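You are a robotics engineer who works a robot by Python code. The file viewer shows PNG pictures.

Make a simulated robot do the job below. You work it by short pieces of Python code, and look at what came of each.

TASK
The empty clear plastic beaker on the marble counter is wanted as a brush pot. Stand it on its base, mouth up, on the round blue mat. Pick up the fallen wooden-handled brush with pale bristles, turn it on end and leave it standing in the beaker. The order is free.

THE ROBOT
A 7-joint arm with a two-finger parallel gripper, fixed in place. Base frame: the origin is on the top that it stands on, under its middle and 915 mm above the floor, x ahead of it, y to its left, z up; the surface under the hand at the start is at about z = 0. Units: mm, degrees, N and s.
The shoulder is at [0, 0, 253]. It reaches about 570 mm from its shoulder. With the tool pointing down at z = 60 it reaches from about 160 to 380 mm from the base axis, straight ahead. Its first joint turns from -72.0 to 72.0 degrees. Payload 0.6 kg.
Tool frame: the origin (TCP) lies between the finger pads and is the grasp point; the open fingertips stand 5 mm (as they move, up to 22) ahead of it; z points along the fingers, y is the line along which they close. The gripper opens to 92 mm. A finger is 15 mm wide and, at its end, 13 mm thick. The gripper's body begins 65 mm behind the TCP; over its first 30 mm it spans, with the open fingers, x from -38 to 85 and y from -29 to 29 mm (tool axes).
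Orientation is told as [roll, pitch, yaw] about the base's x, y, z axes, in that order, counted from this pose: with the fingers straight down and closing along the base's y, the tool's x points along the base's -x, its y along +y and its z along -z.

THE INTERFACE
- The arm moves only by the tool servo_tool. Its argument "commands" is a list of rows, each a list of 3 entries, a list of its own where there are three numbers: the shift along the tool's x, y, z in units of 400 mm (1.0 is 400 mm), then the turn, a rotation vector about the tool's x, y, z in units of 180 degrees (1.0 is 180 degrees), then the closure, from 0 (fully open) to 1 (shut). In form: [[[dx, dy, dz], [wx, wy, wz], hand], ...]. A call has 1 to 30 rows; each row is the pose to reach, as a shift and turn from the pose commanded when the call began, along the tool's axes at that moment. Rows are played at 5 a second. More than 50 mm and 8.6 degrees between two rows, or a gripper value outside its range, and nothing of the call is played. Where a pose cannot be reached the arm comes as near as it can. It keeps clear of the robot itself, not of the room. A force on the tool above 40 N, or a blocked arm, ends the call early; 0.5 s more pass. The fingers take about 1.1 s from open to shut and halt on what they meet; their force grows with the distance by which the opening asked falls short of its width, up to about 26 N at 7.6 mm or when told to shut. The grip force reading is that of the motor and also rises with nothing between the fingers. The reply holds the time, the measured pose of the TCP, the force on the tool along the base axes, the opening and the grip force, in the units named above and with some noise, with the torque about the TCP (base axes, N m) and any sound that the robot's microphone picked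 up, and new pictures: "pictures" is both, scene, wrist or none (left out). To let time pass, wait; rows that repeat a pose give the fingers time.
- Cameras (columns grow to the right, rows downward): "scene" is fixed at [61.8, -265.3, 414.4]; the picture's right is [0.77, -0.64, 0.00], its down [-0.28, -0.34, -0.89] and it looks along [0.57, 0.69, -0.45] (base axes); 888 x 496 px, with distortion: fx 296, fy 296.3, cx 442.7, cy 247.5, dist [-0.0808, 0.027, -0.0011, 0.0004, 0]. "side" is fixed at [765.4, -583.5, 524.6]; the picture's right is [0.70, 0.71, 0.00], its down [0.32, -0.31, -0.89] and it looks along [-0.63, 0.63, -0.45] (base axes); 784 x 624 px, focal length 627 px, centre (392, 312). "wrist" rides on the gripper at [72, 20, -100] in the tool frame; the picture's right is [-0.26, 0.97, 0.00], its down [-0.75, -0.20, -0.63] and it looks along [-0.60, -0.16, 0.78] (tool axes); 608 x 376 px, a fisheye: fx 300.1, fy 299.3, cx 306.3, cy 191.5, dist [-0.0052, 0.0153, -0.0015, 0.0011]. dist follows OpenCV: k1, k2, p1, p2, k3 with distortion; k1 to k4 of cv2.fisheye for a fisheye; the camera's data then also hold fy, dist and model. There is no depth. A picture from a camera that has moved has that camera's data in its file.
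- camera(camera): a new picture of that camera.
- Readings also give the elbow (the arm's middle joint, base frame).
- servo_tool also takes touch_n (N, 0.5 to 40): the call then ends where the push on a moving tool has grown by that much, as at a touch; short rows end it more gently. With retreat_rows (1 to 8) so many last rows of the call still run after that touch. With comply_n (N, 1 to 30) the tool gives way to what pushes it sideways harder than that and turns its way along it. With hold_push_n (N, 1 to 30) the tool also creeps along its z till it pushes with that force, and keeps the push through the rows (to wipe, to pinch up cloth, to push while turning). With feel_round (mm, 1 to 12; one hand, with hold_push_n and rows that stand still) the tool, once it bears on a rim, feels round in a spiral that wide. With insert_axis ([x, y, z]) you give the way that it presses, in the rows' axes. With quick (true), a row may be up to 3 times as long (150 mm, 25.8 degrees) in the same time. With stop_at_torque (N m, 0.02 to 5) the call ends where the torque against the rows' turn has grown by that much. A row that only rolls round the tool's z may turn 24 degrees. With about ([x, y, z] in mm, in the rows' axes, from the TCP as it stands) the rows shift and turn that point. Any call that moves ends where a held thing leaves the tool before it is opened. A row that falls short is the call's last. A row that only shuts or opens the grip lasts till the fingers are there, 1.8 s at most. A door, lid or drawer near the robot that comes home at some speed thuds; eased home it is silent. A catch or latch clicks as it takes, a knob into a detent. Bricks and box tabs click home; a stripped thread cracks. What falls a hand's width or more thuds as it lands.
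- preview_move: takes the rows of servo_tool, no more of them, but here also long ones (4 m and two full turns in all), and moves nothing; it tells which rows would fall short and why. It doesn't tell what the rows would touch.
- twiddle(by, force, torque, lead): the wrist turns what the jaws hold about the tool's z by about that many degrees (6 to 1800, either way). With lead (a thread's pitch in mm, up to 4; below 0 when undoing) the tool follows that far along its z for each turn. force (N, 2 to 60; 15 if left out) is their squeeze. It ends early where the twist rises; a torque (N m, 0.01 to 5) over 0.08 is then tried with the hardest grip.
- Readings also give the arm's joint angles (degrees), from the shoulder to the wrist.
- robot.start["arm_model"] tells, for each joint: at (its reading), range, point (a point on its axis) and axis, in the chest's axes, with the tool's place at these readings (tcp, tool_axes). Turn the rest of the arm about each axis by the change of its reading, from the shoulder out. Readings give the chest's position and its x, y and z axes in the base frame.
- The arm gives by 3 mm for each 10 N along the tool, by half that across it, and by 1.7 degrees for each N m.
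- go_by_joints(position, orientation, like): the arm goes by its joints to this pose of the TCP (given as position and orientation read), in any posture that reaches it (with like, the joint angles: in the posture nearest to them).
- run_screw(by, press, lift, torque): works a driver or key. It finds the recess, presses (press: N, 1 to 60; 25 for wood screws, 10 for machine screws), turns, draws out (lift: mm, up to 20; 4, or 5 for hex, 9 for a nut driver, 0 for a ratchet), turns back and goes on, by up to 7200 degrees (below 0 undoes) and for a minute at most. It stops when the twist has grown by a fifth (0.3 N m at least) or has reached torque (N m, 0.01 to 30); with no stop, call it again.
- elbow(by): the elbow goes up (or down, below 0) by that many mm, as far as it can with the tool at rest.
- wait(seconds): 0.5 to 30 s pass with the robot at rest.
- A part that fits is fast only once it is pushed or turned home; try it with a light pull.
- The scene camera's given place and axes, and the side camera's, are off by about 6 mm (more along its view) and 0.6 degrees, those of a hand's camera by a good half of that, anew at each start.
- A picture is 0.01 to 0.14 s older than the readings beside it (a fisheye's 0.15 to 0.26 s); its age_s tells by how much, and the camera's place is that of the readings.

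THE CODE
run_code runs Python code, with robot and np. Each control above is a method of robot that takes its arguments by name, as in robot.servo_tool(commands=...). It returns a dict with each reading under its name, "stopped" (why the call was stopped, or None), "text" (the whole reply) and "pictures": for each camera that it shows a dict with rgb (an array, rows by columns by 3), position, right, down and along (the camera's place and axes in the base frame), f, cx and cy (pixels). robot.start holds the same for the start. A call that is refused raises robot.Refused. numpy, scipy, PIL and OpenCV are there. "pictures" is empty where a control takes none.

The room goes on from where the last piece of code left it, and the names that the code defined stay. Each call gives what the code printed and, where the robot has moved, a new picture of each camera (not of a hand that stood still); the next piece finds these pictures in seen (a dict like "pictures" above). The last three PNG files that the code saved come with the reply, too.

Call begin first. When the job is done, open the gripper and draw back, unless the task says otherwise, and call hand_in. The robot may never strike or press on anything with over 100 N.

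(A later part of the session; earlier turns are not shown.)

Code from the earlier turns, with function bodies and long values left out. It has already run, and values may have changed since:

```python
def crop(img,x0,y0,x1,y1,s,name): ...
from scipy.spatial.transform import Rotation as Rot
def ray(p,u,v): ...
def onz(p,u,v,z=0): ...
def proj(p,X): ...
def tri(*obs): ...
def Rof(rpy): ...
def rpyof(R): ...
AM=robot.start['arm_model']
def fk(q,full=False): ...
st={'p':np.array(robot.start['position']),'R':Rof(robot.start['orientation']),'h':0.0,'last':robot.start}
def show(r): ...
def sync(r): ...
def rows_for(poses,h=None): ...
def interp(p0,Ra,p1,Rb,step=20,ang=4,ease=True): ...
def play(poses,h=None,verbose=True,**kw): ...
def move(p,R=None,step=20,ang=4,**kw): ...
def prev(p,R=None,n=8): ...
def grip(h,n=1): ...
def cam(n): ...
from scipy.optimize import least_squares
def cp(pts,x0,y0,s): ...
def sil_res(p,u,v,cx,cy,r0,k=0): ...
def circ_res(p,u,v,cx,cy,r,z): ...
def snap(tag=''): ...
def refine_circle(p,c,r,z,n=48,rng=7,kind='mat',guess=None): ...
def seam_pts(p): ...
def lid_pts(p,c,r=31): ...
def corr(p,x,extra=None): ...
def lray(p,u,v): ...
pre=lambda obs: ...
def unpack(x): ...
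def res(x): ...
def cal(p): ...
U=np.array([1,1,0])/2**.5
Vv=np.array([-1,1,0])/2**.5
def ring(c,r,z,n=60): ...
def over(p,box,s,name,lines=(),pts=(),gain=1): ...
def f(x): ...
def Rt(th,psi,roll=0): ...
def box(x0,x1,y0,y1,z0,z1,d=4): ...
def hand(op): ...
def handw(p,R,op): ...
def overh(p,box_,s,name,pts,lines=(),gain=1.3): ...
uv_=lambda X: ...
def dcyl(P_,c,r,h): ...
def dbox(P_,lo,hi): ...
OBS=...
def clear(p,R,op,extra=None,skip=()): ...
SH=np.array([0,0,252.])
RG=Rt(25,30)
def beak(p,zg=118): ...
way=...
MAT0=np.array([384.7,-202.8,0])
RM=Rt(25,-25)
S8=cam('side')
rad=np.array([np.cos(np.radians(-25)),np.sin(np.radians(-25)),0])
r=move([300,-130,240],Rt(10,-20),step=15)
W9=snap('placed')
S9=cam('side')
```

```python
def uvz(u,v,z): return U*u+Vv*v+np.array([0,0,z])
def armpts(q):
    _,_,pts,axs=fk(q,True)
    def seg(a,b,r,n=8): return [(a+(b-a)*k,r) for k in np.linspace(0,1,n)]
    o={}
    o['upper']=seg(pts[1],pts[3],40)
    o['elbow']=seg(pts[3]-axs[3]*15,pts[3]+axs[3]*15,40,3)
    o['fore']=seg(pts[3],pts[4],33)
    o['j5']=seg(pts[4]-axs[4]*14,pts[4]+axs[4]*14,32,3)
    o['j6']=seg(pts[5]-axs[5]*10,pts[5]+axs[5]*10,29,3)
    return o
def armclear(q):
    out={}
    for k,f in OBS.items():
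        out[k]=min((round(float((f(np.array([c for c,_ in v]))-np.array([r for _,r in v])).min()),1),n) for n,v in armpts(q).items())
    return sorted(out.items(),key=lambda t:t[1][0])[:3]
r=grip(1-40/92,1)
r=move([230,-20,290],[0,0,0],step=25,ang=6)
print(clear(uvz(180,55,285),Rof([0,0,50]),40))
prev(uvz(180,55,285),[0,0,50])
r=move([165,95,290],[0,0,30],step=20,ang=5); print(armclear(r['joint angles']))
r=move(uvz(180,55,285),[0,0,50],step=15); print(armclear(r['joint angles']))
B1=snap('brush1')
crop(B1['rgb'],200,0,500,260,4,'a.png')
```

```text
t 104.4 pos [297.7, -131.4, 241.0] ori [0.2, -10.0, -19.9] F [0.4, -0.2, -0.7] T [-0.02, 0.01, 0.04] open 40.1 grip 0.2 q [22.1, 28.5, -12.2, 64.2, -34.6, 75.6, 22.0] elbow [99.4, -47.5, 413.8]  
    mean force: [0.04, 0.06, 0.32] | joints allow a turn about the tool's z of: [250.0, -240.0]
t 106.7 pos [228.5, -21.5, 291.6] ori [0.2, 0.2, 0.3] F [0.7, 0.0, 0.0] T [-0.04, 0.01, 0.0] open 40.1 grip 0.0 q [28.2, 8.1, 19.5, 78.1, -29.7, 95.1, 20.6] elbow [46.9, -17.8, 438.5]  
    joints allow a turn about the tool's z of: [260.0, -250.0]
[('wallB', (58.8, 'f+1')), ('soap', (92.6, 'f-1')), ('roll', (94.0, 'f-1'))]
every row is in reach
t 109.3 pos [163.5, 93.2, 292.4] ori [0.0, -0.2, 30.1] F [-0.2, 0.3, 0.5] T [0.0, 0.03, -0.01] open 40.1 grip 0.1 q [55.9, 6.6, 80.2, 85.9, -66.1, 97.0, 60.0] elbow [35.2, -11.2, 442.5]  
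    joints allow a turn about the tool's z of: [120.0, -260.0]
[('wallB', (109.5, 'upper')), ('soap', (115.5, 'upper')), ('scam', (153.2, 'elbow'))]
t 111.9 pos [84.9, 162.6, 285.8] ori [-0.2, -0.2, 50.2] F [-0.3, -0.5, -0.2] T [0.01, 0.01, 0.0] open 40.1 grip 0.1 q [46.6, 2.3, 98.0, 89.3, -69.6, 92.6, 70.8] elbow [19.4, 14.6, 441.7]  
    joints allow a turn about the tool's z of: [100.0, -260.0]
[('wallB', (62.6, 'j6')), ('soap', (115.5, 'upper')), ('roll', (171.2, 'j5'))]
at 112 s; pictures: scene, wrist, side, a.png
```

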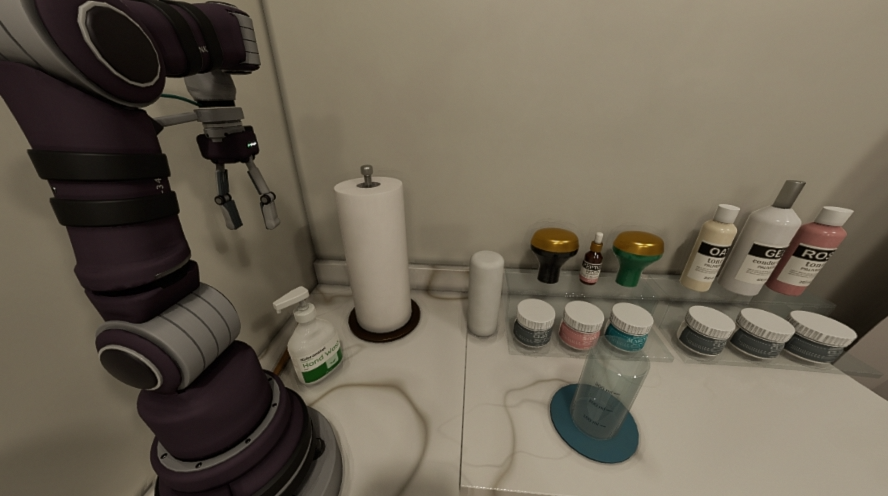

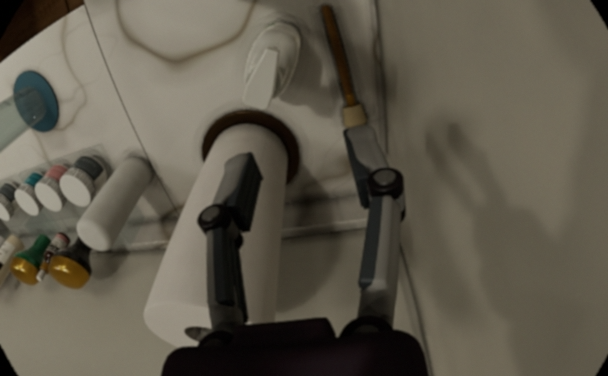

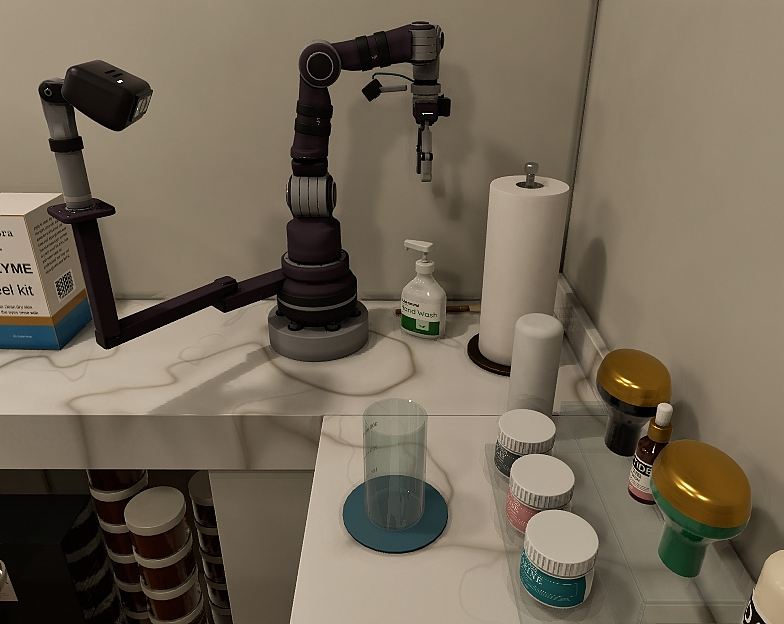

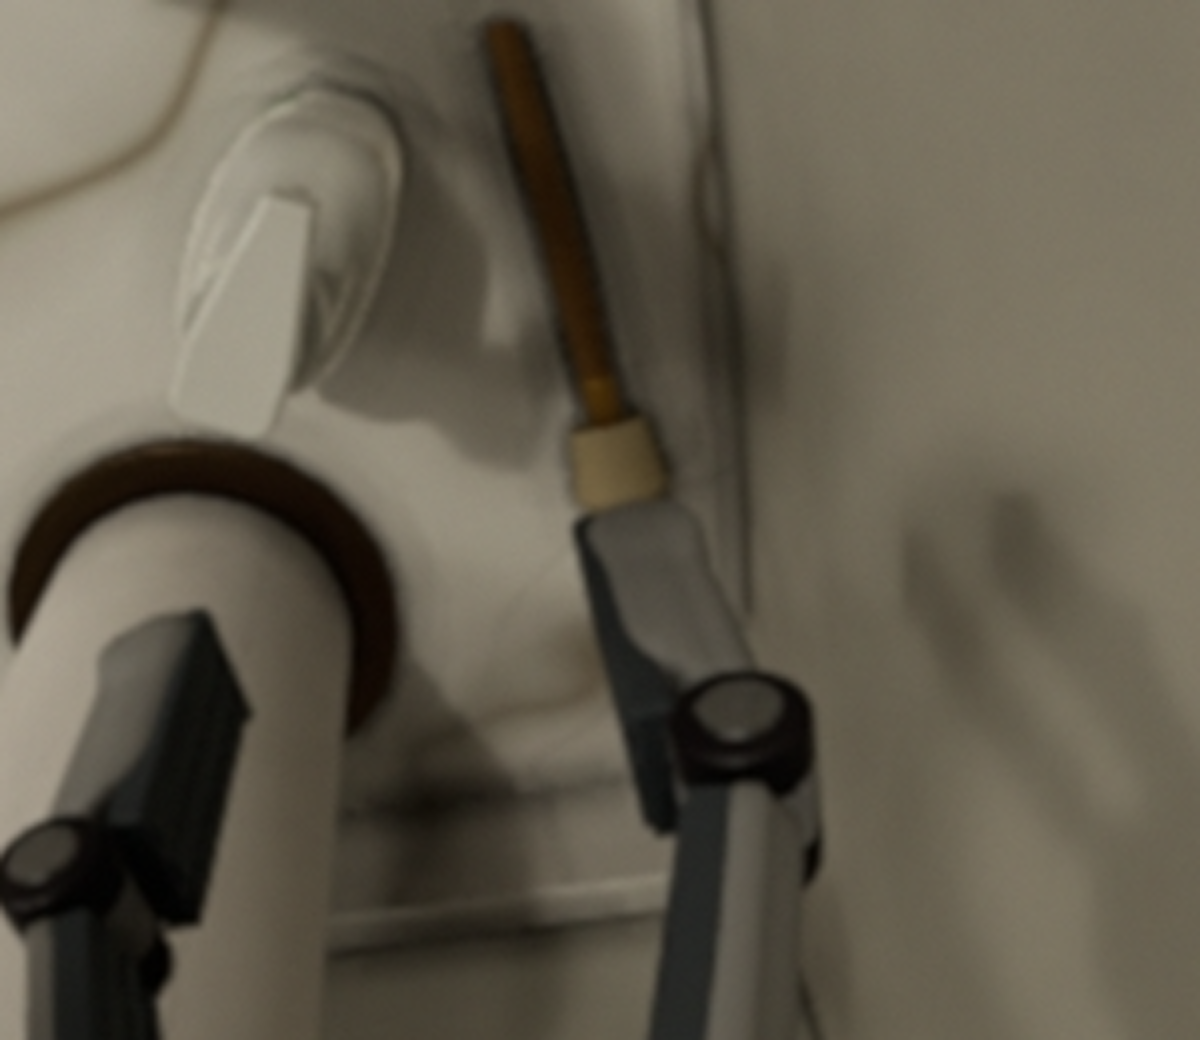

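```python
r=grip(1-70/92,1)
B2=snap('brush2')
crop(B2['rgb'],220,0,420,180,6,'a.png')
b=cal(B1)
for nm,q,z in [('end',(505,22),6),('endL',(487,40),6),('endR',(526,35),6),('midL',(537,250),6),('midR',(585,235),6),('fer',(598,378),6),('bris0',(607,423),6),('brL',(572,432),6),('brR',(643,417),6),('wall',(708,60),0),('wall',(745,400),0),('wall',(750,600),0)]:
    print(nm,uv_(onz(b,*cp([q],200,0,4)[0],z)))
for nm,q,z in [('noz',(285,200),168),('pumpL',(175,410),168),('pumpR',(265,435),168)]:
    print(nm,uv_(onz(b,*cp([q],200,0,4)[0],z)))
S10=cam('side');crop(S10['rgb'],385,230,495,350,9,'b.png')
```

```text
t 113.4 pos [85.0, 162.6, 285.8] ori [-0.1, -0.3, 50.2] F [-0.3, 0.7, 0.7] T [0.04, -0.02, 0.03] open 70.0 grip 0.1 q [46.7, 2.4, 98.0, 89.3, -69.7, 92.6, 70.8] elbow [21.3, 13.6, 444.5]  
    mean force: [0.16, 0.22, 0.04] | joints allow a turn about the tool's z of: [100.0, -260.0]
end [129.3  88.4   6. ]
endL [134.1  82.3   6. ]
endR [134.2  94.    6. ]
midL [203.5  87.6   6. ]
midR [200.6 103.2   6. ]
fer [250.2 101.9   6. ]
bris0 [267.  103.2   6. ]
brL [268.6  91.    6. ]
brR [266.4 115.6   6. ]
wall [148.7 149.1   0. ]
wall [267.  152.6   0. ]
wall [348.9 151.8   0. ]
noz [144.4  36.4 168. ]
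pumpL [180.3   6.7 168. ]
pumpR [189.   22.6 168. ]
at 114 s; pictures: scene, wrist, side, a.png, b.png
```

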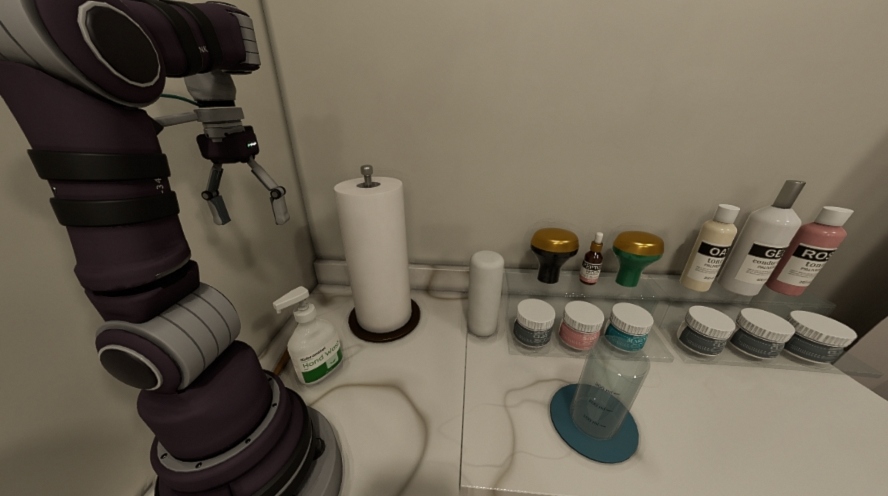

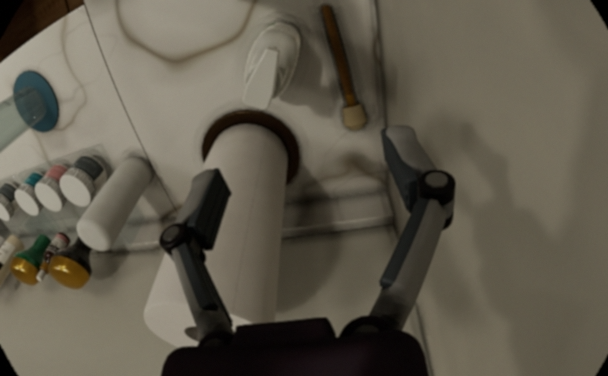

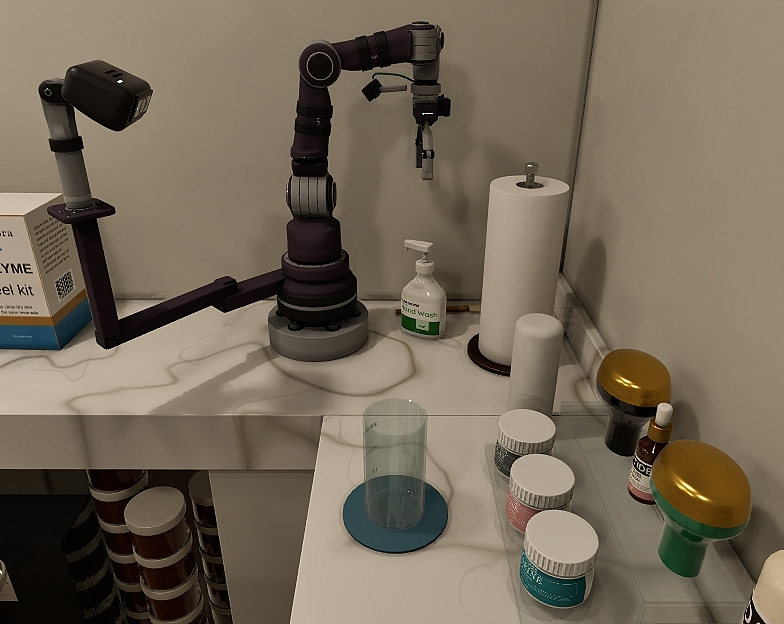

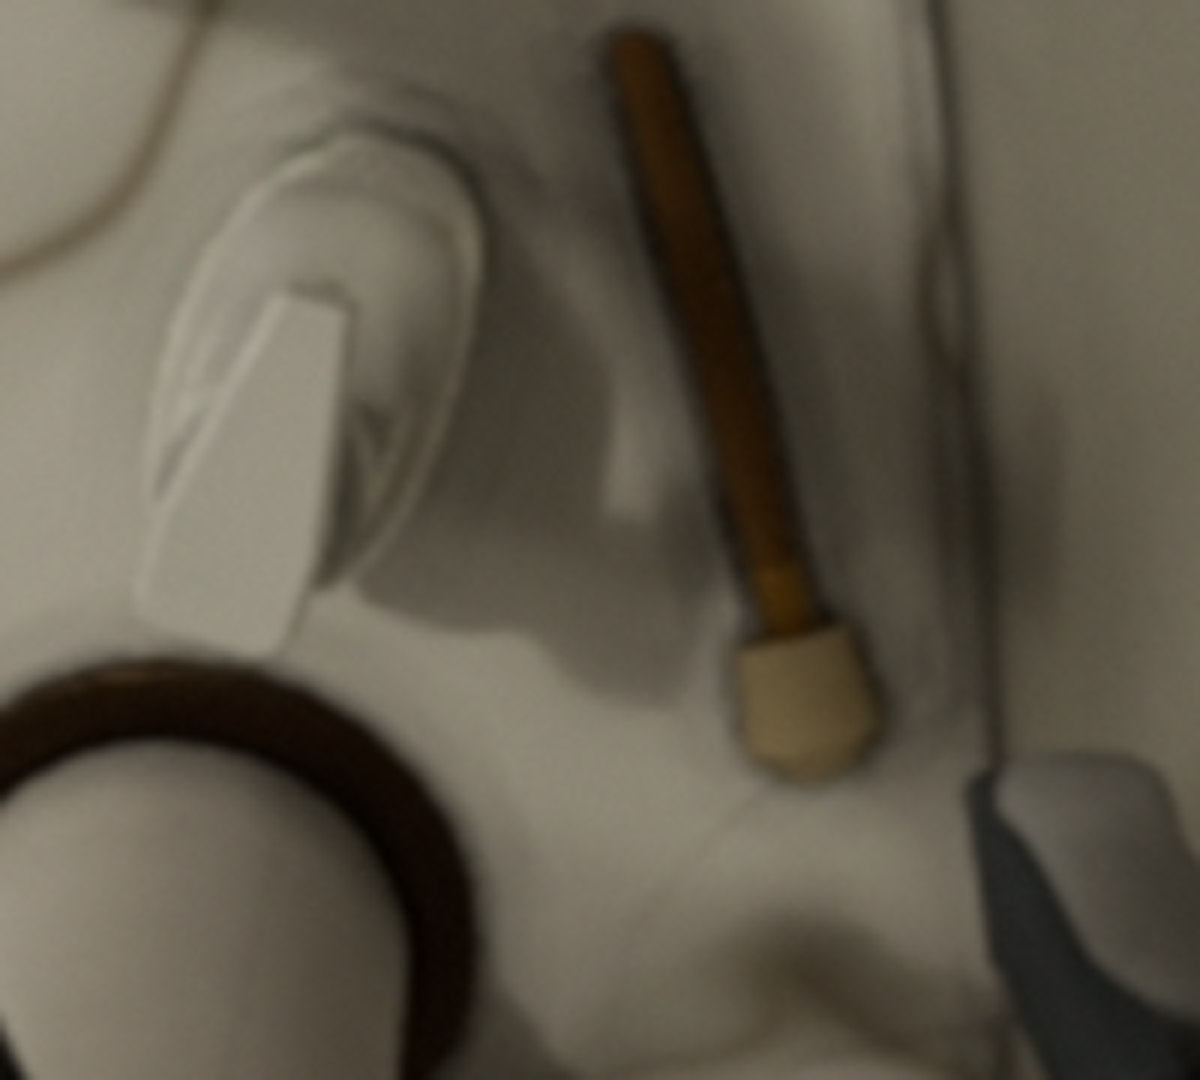

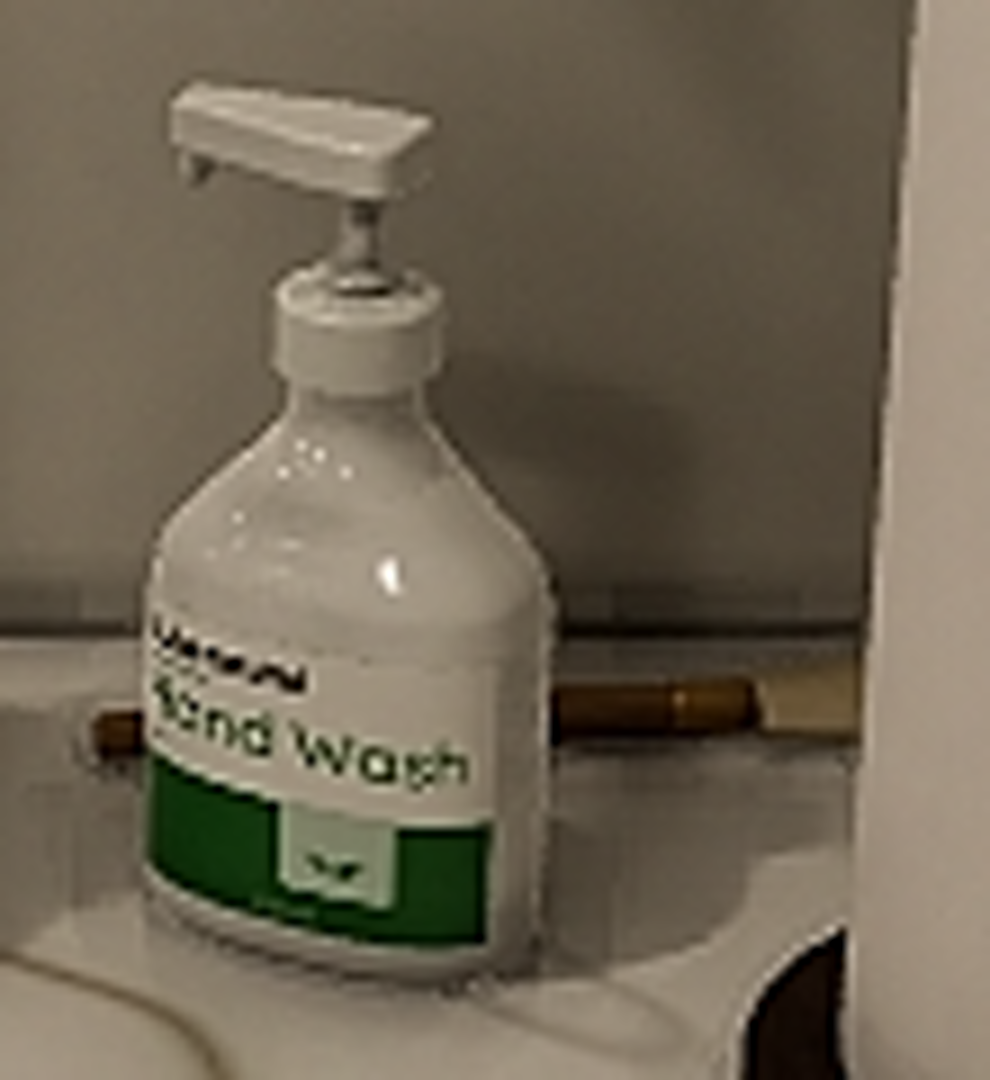

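```python
b=cal(B2)
print('tip',uv_(onz(b,*cp([(812,782)],220,0,6)[0],6)),'end',uv_(onz(b,*cp([(635,33)],220,0,6)[0],6)))
print('soap outline',[uv_(onz(b,*cp([q],220,0,6)[0],z)) for q,z in [((380,130),0),((483,240),0),((460,370),85),((400,500),85),((150,450),85),((190,290),85)]])
def soap(P_):
    return np.minimum.reduce([dcyl(P_,uvz(u,v,0),r,h) for u,v,r,h in [(160,25,26,108),(178,16,27,125),(196,7,26,108),(179,15,19,172),(146,35,10,172),(162,26,12,172)]])
OBS['soap']=soap
OBS['beaker']=lambda P_:dcyl(P_,MAT0,35,135)
RNG=np.array(AM['range'])
def ik(p,R,q0,fix=None):
    def f(q):
        P_,Rq=fk(q); e=[*(P_-p),*(np.degrees(Rot.from_matrix(Rq@R.T).as_rotvec())*3)]
        e+=list((q-q0)*0.002)
        if fix is not None: e.append((q[fix[0]]-fix[1])*1.0)
        return e
    s=least_squares(f,np.clip(q0,RNG[:,0]+.1,RNG[:,1]-.1),bounds=(RNG[:,0],RNG[:,1]))
    return s.x,np.linalg.norm(s.fun[:6])
E0=uvz(129.3,88.2,7); E1=uvz(267,103.3,7); DB=(E1-E0)/np.linalg.norm(E1-E0); print(np.degrees(np.arctan2(DB[1],DB[0])))
def Rb(al,be):
    psi=np.degrees(np.arctan2(DB[1],DB[0]))
    return Rot.from_rotvec(DB*np.radians(be)).as_matrix()@Rof([0,al,psi])
GP=E0+DB*123
for al in(0,15,25):
  for be in(0,8,14):
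    R=Rb(al,be); p=GP-R[:,2]*17
    print('al',al,'be',be,'wrist',uv_(p-184*R[:,2]),clear(p,R,34,skip=('table',))[:2])
    for j5 in(-30,0,30):
        q,e=ik(p,R,np.array([-60,50,0,80,0,60,0.]),(4,j5)); print('    ',q,round(e,1),armclear(q)[:2])
```

```text
tip [305.3 104.5   6. ] end [129.3  87.8   6. ]
soap outline [array([141.3,  34.1,   0. ]), array([168.7,  50.5,   0. ]), array([176.1,  46.6,  85. ]), array([197.2,  32.3,  85. ]), array([179.6,  -7.6,  85. ]), array([153.5,   5.8,  85. ])]
51.257975281992714
al 0 be 0 wrist [251.6 101.6 208. ] [('wallB', (15.0, 'f+1')), ('soap', (48.5, 'body'))]
     [-69.   49.8 -10.9  99.8 -14.5  31.1  18.1] 13.7 [('wallB', (26.0, 'j6')), ('soap', (55.8, 'j5'))]
     [-66.9  48.3  -0.  101.8   0.   29.9  15.6] 0.0 [('wallB', (10.1, 'j6')), ('soap', (63.0, 'j5'))]
     [-46.5  53.7  33.4 100.5  30.   27.4   1.7] 0.0 [('wallB', (9.5, 'j6')), ('soap', (65.7, 'j6'))]
al 0 be 8 wrist [254.6  73.8 206. ] [('wallB', (17.5, 'f+1')), ('soap', (36.3, 'cam'))]
     [-69.   50.  -17.2 102.5 -25.   26.   18.2] 4.5 [('wallB', (36.5, 'elbow')), ('roll', (43.7, 'j6'))]
     [-52.6  48.3  10.6 104.2  -0.   26.8   8.3] 0.0 [('wallB', (37.6, 'j6')), ('soap', (49.6, 'j5'))]
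     [-33.   56.8  43.3 103.   30.   24.3  -5. ] 0.0 [('wallB', (37.3, 'j6')), ('soap', (49.4, 'j6'))]
al 0 be 14 wrist [256.9  53.3 202. ] [('wallB', (17.6, 'f+1')), ('soap', (25.5, 'cam'))]
     [-65.3  50.4 -17.5 103.9 -30.   23.2  15.7] 0.0 [('roll', (28.7, 'j5')), ('soap', (40.9, 'j5'))]
     [-41.9  50.   18.4 105.1  -0.   25.7   2.6] 0.0 [('roll', (31.0, 'j5')), ('soap', (41.0, 'j5'))]
     [-24.   60.5  49.4 103.9  30.   23.2 -10.6] 0.0 [('roll', (30.9, 'j5')), ('soap', (40.0, 'j6'))]
al 15 be 0 wrist [303.3 107.3 201.2] [('wallB', (14.0, 'f+1')), ('soap', (55.5, 'f-1'))]
     [-69.   62.7 -14.9  74.  -29.4  56.1  31.9] 1.4 [('wallB', (6.8, 'j6')), ('roll', (52.4, 'j5'))]
     [-62.   60.6   3.8  77.    0.   57.2  13. ] 0.0 [('wallB', (4.2, 'j6')), ('roll', (67.0, 'j6'))]
     [-54.5  63.4  23.4  74.6  30.   55.4  -6.4] 0.0 [('wallB', (3.7, 'j6')), ('roll', (66.8, 'j6'))]
al 15 be 8 wrist [306.2  80.4 199.3] [('wallB', (17.3, 'f+1')), ('soap', (47.5, 'cam'))]
     [-61.6  61.3 -10.   77.3 -30.   52.7  25.7] 0.0 [('roll', (28.1, 'fore')), ('wallB', (32.3, 'j6'))]
     [-52.4  60.3  11.2  79.6  -0.   54.6   6.9] 0.0 [('wallB', (30.9, 'j6')), ('roll', (38.8, 'j5'))]
     [-44.4  64.3  31.7  77.3  30.   52.7 -12. ] 0.0 [('wallB', (30.6, 'j6')), ('roll', (40.0, 'j6'))]
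al 15 be 14 wrist [308.4  60.6 195.4] [('wallB', (17.4, 'f+1')), ('soap', (35.4, 'cam'))]
     [-54.9  61.6  -4.9  78.2 -30.   51.8  20.8] 0.0 [('roll', (7.8, 'j5')), ('wallB', (51.9, 'j6'))]
     [-45.2  61.4  16.6  80.4  -0.   53.7   2.1] 0.0 [('roll', (17.0, 'j5')), ('wallB', (50.8, 'j6'))]
     [-37.4  66.1  37.   78.2  30.   51.8 -16.6] 0.0 [('roll', (20.4, 'j6')), ('wallB', (50.7, 'j6'))]
al 25 be 0 wrist [336.  110.9 189.2] [('wallB', (11.5, 'cam')), ('soap', (55.3, 'f-1'))]
     [-60.4  75.7  -2.5  49.3 -30.   78.3  36.2] 0.0 [('wallB', (2.6, 'j6')), ('roll', (44.4, 'fore'))]
     [-60.7  73.2   5.3  53.8   0.   77.5  12.1] 0.0 [('wallB', (0.6, 'j6')), ('roll', (60.5, 'fore'))]
     [-61.5  75.6  13.   49.3  30.   78.3 -12. ] 0.0 [('wallB', (0.2, 'j6')), ('soap', (58.8, 'upper'))]
al 25 be 8 wrist [338.8  85.7 187.4] [('wallB', (16.6, 'f+1')), ('soap', (55.6, 'f-1'))]
     [-54.5  74.5   1.6  53.1 -30.   75.1  29.8] 0.0 [('roll', (21.2, 'fore')), ('wallB', (27.5, 'j6'))]
     [-53.7  72.4  11.2  57.2   0.   74.8   6.4] 0.0 [('wallB', (25.7, 'j6')), ('roll', (36.7, 'fore'))]
     [-53.8  74.7  20.4  53.1  30.   75.1 -17.1] 0.0 [('wallB', (25.3, 'j5')), ('roll', (44.6, 'j6'))]
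al 25 be 14 wrist [340.8  67.1 183.8] [('wallB', (17.2, 'f+1')), ('roll', (41.8, 'neck'))]
     [-49.7  74.9   5.4  54.3 -30.   74.1  25.2] 0.0 [('roll', (3.0, 'fore')), ('wallB', (46.0, 'j6'))]
     [-48.4  73.   15.5  58.2  -0.   73.9   1.9] 0.0 [('roll', (18.4, 'j5')), ('wallB', (44.3, 'j6'))]
     [-48.4  75.3  25.2  54.3  30.   74.1 -21.3] 0.0 [('roll', (26.4, 'j6')), ('wallB', (42.7, 'j5'))]
at 114 s; pictures: none, as the robot has not moved
```

```python
r=grip(1-34/92,1)
RB=Rb(18,7); PB=GP-RB[:,2]*17
qn=np.array(r['joint angles'])
pa=uvz(215,50,260); Ra=Rof([0,0,52])
qa,e=ik(pa,Ra,np.array([-55,15,0,85,0,85,0.]),(2,0)); print(qa,e)
for k in np.linspace(0,1,11):
    q=qn+(qa-qn)*k; p,R=fk(q); print(uv_(p),rpyof(R),clear(p,R,34)[:2],armclear(q)[:1])
```

```text
t 114.9 pos [85.0, 162.6, 285.8] ori [-0.1, -0.3, 50.2] F [0.3, 0.4, 0.2] T [0.0, 0.04, 0.02] open 33.9 grip 0.0 q [46.7, 2.4, 98.0, 89.3, -69.7, 92.6, 70.8] elbow [21.3, 13.6, 444.5]  
    mean force: [-0.32, -0.12, -0.23] | joints allow a turn about the tool's z of: [100.0, -260.0]
[-58.    2.1   0.   93.8   0.   84.1   5.9] 6.204452941529482e-05
[175.8  55.  285.2] [-0.1 -0.1 50.2] [('wallB', (61.7, 'f+1')), ('soap', (92.1, 'f-1'))] [('wallB', (63.3, 'j6'))]
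[179.5  58.2 282.6] [ 0.8  0.7 50.4] [('wallB', (58.6, 'f+1')), ('soap', (89.0, 'f-1'))] [('wallB', (61.5, 'j6'))]
[183.6  60.8 279.8] [ 1.5  1.2 50.6] [('wallB', (56.1, 'f+1')), ('soap', (85.8, 'f-1'))] [('wallB', (60.1, 'j6'))]
[187.9  62.5 277. ] [ 2.   1.6 50.8] [('wallB', (54.3, 'f+1')), ('soap', (82.9, 'f-1'))] [('wallB', (58.9, 'j6'))]
[192.3  63.5 274.1] [ 2.4  1.8 51. ] [('wallB', (53.4, 'f+1')), ('soap', (80.0, 'f-1'))] [('wallB', (58.1, 'j6'))]
[196.7  63.6 271.3] [ 2.5  1.8 51.1] [('wallB', (53.3, 'f+1')), ('soap', (77.2, 'f-1'))] [('wallB', (57.7, 'j6'))]
[201.   62.7 268.5] [ 2.4  1.7 51.3] [('wallB', (54.1, 'f+1')), ('soap', (74.6, 'f-1'))] [('wallB', (57.6, 'j6'))]
[205.1  60.9 265.9] [ 2.2  1.4 51.4] [('wallB', (55.9, 'f+1')), ('soap', (72.3, 'f-1'))] [('wallB', (57.9, 'j6'))]
[208.9  58.2 263.6] [ 1.6  1.  51.6] [('wallB', (58.5, 'f+1')), ('soap', (70.4, 'f-1'))] [('wallB', (58.6, 'j6'))]
[212.2  54.5 261.6] [ 0.9  0.5 51.8] [('wallB', (62.1, 'f+1')), ('roll', (67.8, 'f-1'))] [('wallB', (59.7, 'j6'))]
[215.  50. 260.] [-0.  0. 52.] [('roll', (63.1, 'f-1')), ('wallB', (66.5, 'f+1'))] [('wallB', (61.2, 'j6'))]
at 115 s; pictures: scene, wrist, side
```

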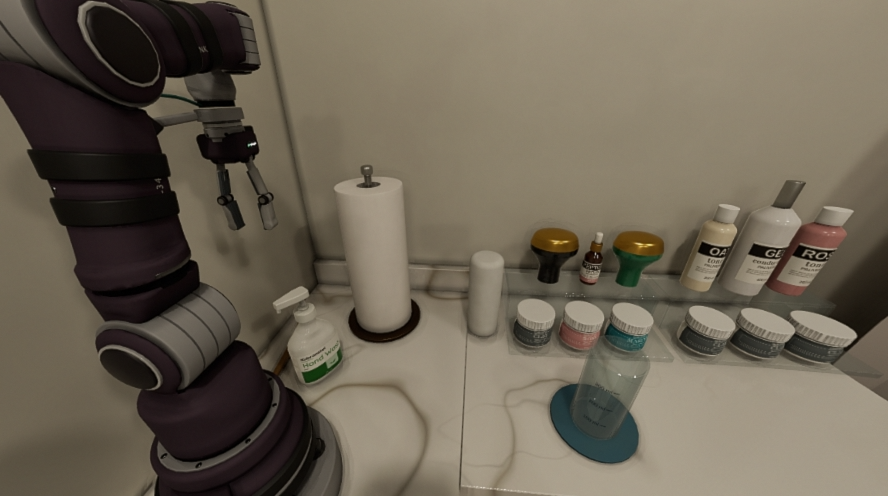

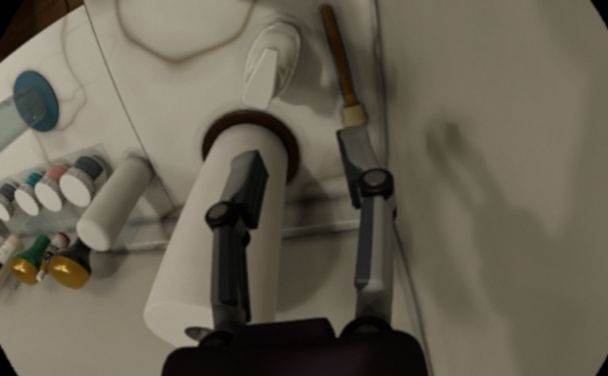

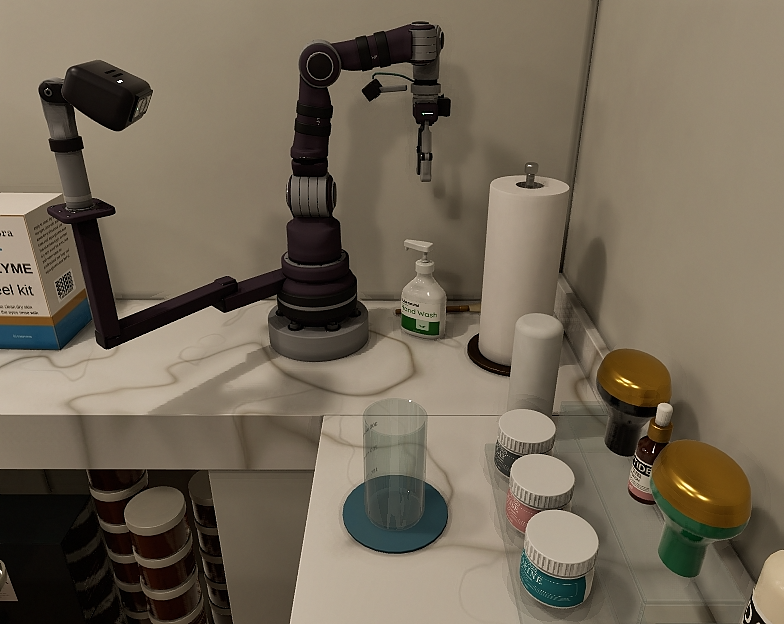

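```python
r=robot.go_by_joints(position=pa.tolist(),orientation=rpyof(Ra).tolist(),like=qa.tolist()); show(r); sync(r)
def steps(p,R,n,op=34,minc=10,**kw):
    for pp,RR in interp(st['p'],st['R'],p,R,np.linalg.norm(np.array(p)-st['p'])/n+1e-6,1000,False):
        r=move(pp,RR,verbose=False,**kw); q=np.array(r['joint angles']); ac=armclear(q)
        print(uv_(np.array(r['position'])),'q',q,ac[:2],'F',r['ft_force'])
        if r['bad'] or ac[0][1][0]<minc: r['bad']=True; print('halt'); break
    return r
if armclear(r['joint angles'])[0][1][0]>30:
    r=steps(PB+[0,0,150]-Vv*8,RB,3,step=12)
B3=snap('brush3')
```

```text
t 118.4 pos [116.2, 186.7, 259.2] ori [0.0, 0.2, 51.8] F [0.5, 0.4, -0.4] T [0.02, 0.01, 0.0] open 33.9 grip 0.0 q [-23.6, 3.3, 40.4, 93.5, 19.6, 83.7, -7.2] elbow [20.4, 25.5, 441.5]  
[228.6  63.6 231.1] q [-40.6  15.4  28.2  87.8  27.9  82.9 -11.4] [('wallB', (51.4, 'j6')), ('roll', (116.5, 'j6'))] F [-0.3, -0.1, -1.1]
[242.8  78.3 203.3] q [-47.9  27.6  22.   78.9  27.3  85.1 -11.2] [('wallB', (41.4, 'j6')), ('roll', (86.3, 'j6'))] F [0.0, 0.5, 1.2]
[256.5  93.1 174.9] q [-52.2  40.9  17.9  67.   24.9  89.  -10. ] [('wallB', (32.5, 'j6')), ('roll', (60.5, 'j6'))] F [0.2, 0.6, -0.5]
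at 123 s; pictures: scene, wrist, side
```

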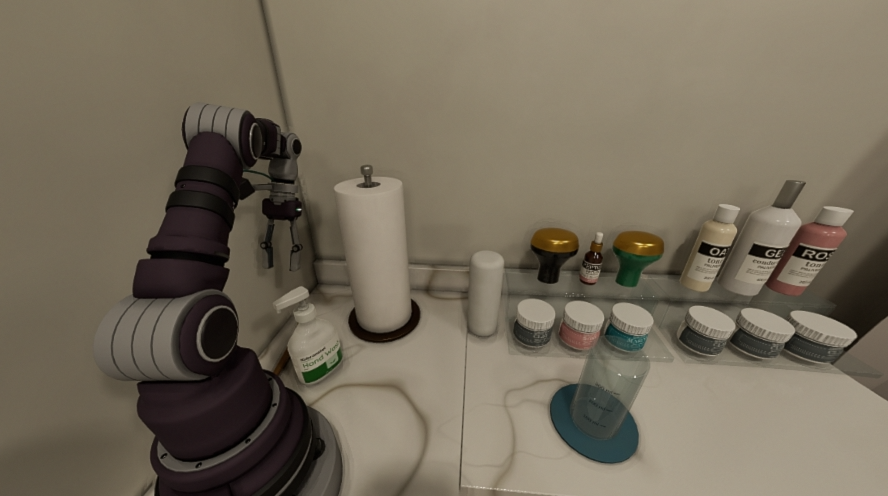

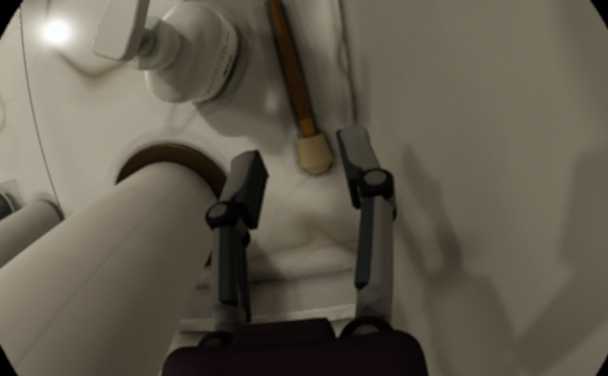

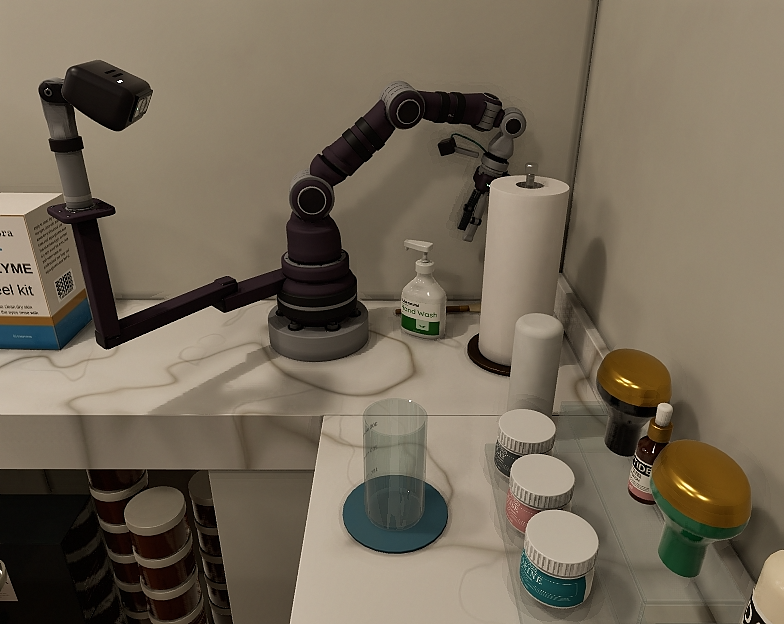

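```python
r=steps(PB+[0,0,45]-Vv*2,RB,3,step=8,touch_n=4)
B4=snap('brush4')
nB=np.cross([0,0,1],DB)
def brushlines(E,D,n): return [np.array([E+n*7,E+D*138+n*7,E+D*138+n*12,E+D*163+n*15,E+D*176,E+D*163-n*15,E+D*138-n*12,E+D*138-n*7,E-n*7,E+n*7])]
over(B4,(180,0,440,260),4,'a.png',brushlines(E0,DB,nB),[GP],1.4)
over(B3,(180,0,440,260),4,'b.png',brushlines(E0,DB,nB),[GP],1.4)
```

```text
[257.   95.5 138.3] q [-49.8  45.1  22.1  71.5  25.4  80.2  -9.1] [('wallB', (30.5, 'j6')), ('roll', (43.4, 'j6'))] F [-0.3, 0.6, -0.2]
[258.4  97.4 104.5] q [-48.9  50.4  23.9  73.8  24.7  72.7  -8.1] [('wallB', (27.9, 'j6')), ('roll', (41.5, 'j6'))] F [0.2, -0.3, 0.2]
[257.4  98.7  69.4] q [-48.6  56.3  24.2  74.5  23.5  66.1  -7.6] [('wallB', (27.3, 'j6')), ('roll', (42.1, 'j6'))] F [-0.2, -0.5, -0.4]
at 130 s; pictures: scene, wrist, side, a.png, b.png
```

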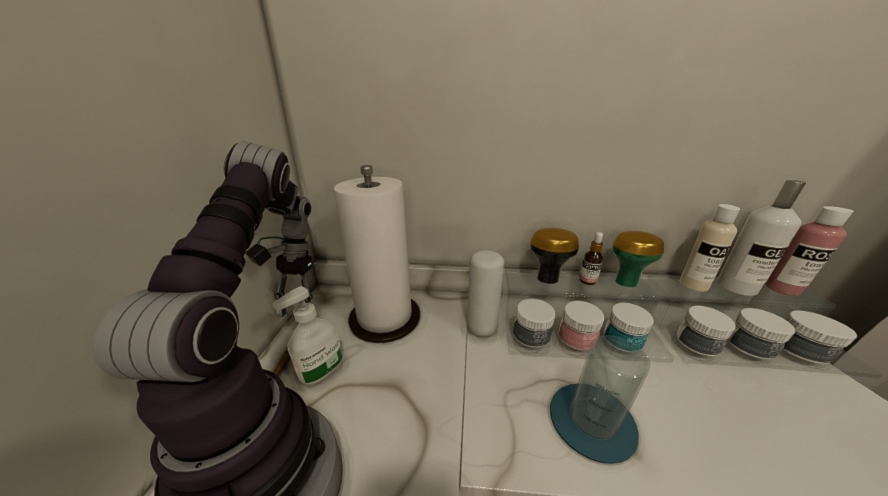

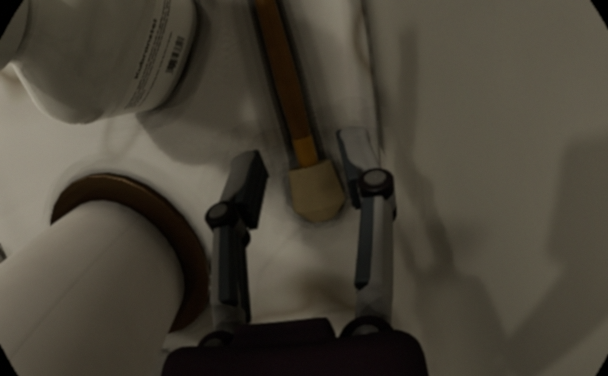

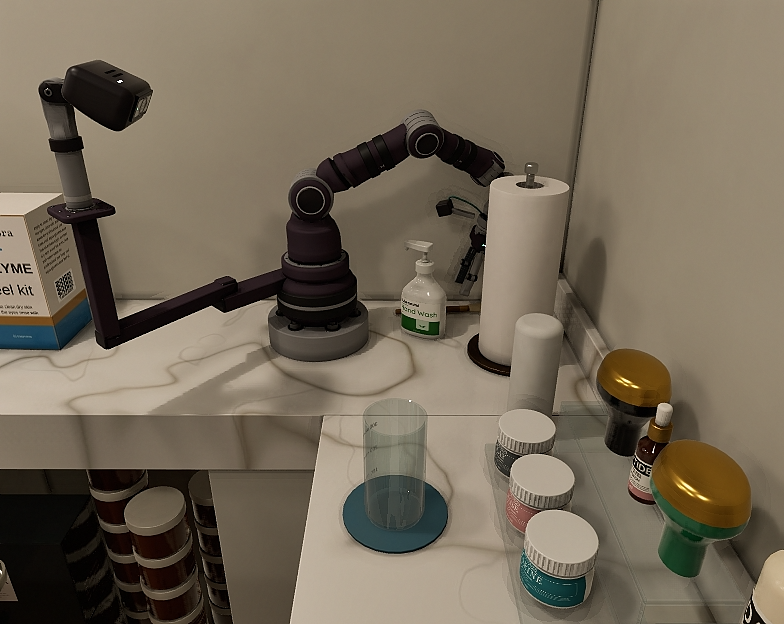

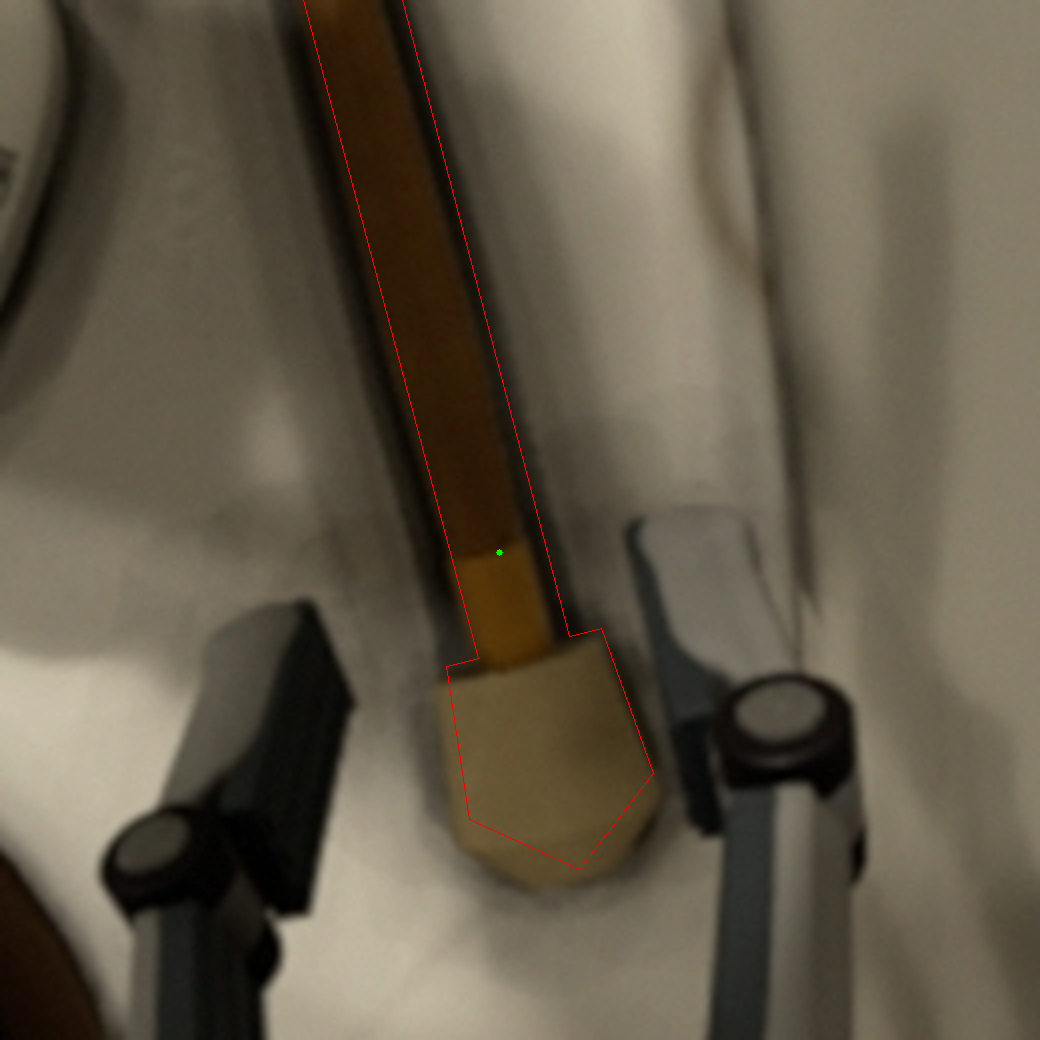

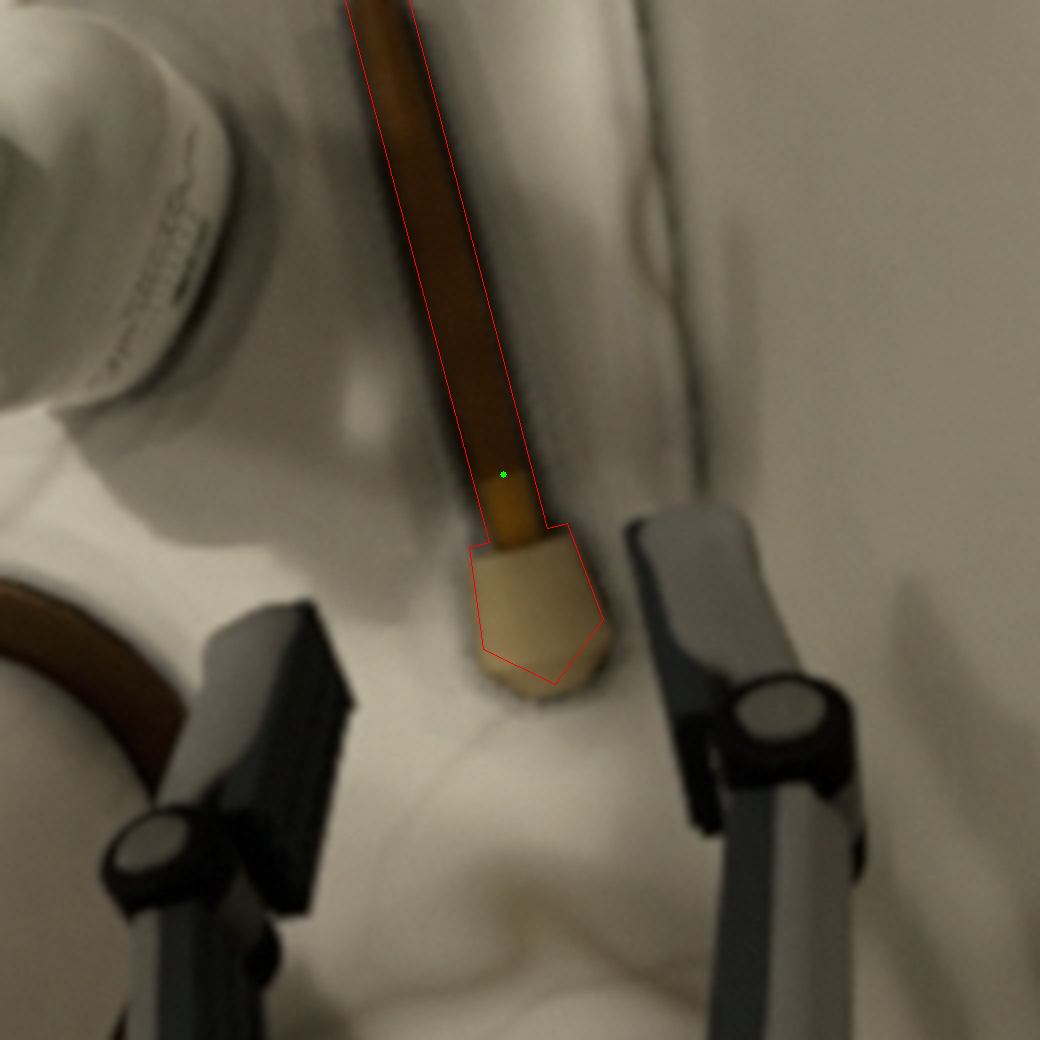

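```python
print('ferrule',tri((cal(B4),*cp([(490,552)],180,0,4)[0]),(cal(B3),*cp([(503,474)],180,0,4)[0]),(cal(S10),*cp([(672,706)],385,230,9)[0])))
E0b=E0-nB*1.3; GP=E0b+DB*126
RB=Rb(14,3); PB=GP-RB[:,2]*17.5
print(PB,clear(PB,RB,30,skip=('table',)))
r=grip(1-30/92,1)
r=steps(PB+[0,0,25],RB,2,step=6,touch_n=3,minc=8)
if not r['bad']:
    r=move(PB+[0,0,6],RB,step=4,touch_n=2)
B5=snap('brush5')
over(B5,(180,0,440,260),4,'a.png',brushlines(E0b,DB,nB),[GP],1.4)
print(armclear(r['joint angles']))
```

```text
ferrule (array([106.1, 248.9,   8.5]), [0.7, 0.8, 0.6])
[112.3 254.   24. ] [('wallB', (18.4, 'f+1')), ('soap', (56.8, 'cam')), ('roll', (60.3, 'f-1'))]
t 130.6 pos [112.2, 251.8, 69.2] ori [7.1, 17.6, 53.7] F [0.1, -0.8, 0.6] T [-0.01, -0.01, -0.02] open 30.1 grip 0.0 q [-48.6, 56.4, 24.2, 74.5, 23.5, 66.1, -7.6] elbow [105.4, 132.0, 338.8]  
    mean force: [-0.23, -0.13, -0.04] | joints allow a turn about the tool's z of: [220.0, -240.0]
[259.2  99.8  58.5] q [-49.8  56.7  24.   76.4  24.3  61.8  -6.6] [('wallB', (21.4, 'j6')), ('roll', (48.4, 'j6'))] F [0.2, 0.4, -0.2]
[260.8 100.1  50.7] q [-51.5  57.4  23.6  77.7  25.4  57.9  -5.2] [('wallB', (14.1, 'j6')), ('roll', (56.2, 'j6'))] F [-0.6, -0.7, -0.2]
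t 134.9 pos [113.3, 254.0, 31.9] ori [3.1, 13.9, 52.3] F [0.3, -0.1, -1.0] T [-0.01, 0.01, -0.02] open 30.1 grip 0.0 q [-51.8, 61.0, 23.1, 76.8, 24.7, 55.2, -5.1] elbow [102.9, 143.5, 326.4]  
    joints allow a turn about the tool's z of: [210.0, -200.0]
[('wallB', (14.0, 'j6')), ('roll', (56.4, 'j6')), ('soap', (84.5, 'j5'))]
at 135 s; pictures: scene, wrist, side, a.png
```

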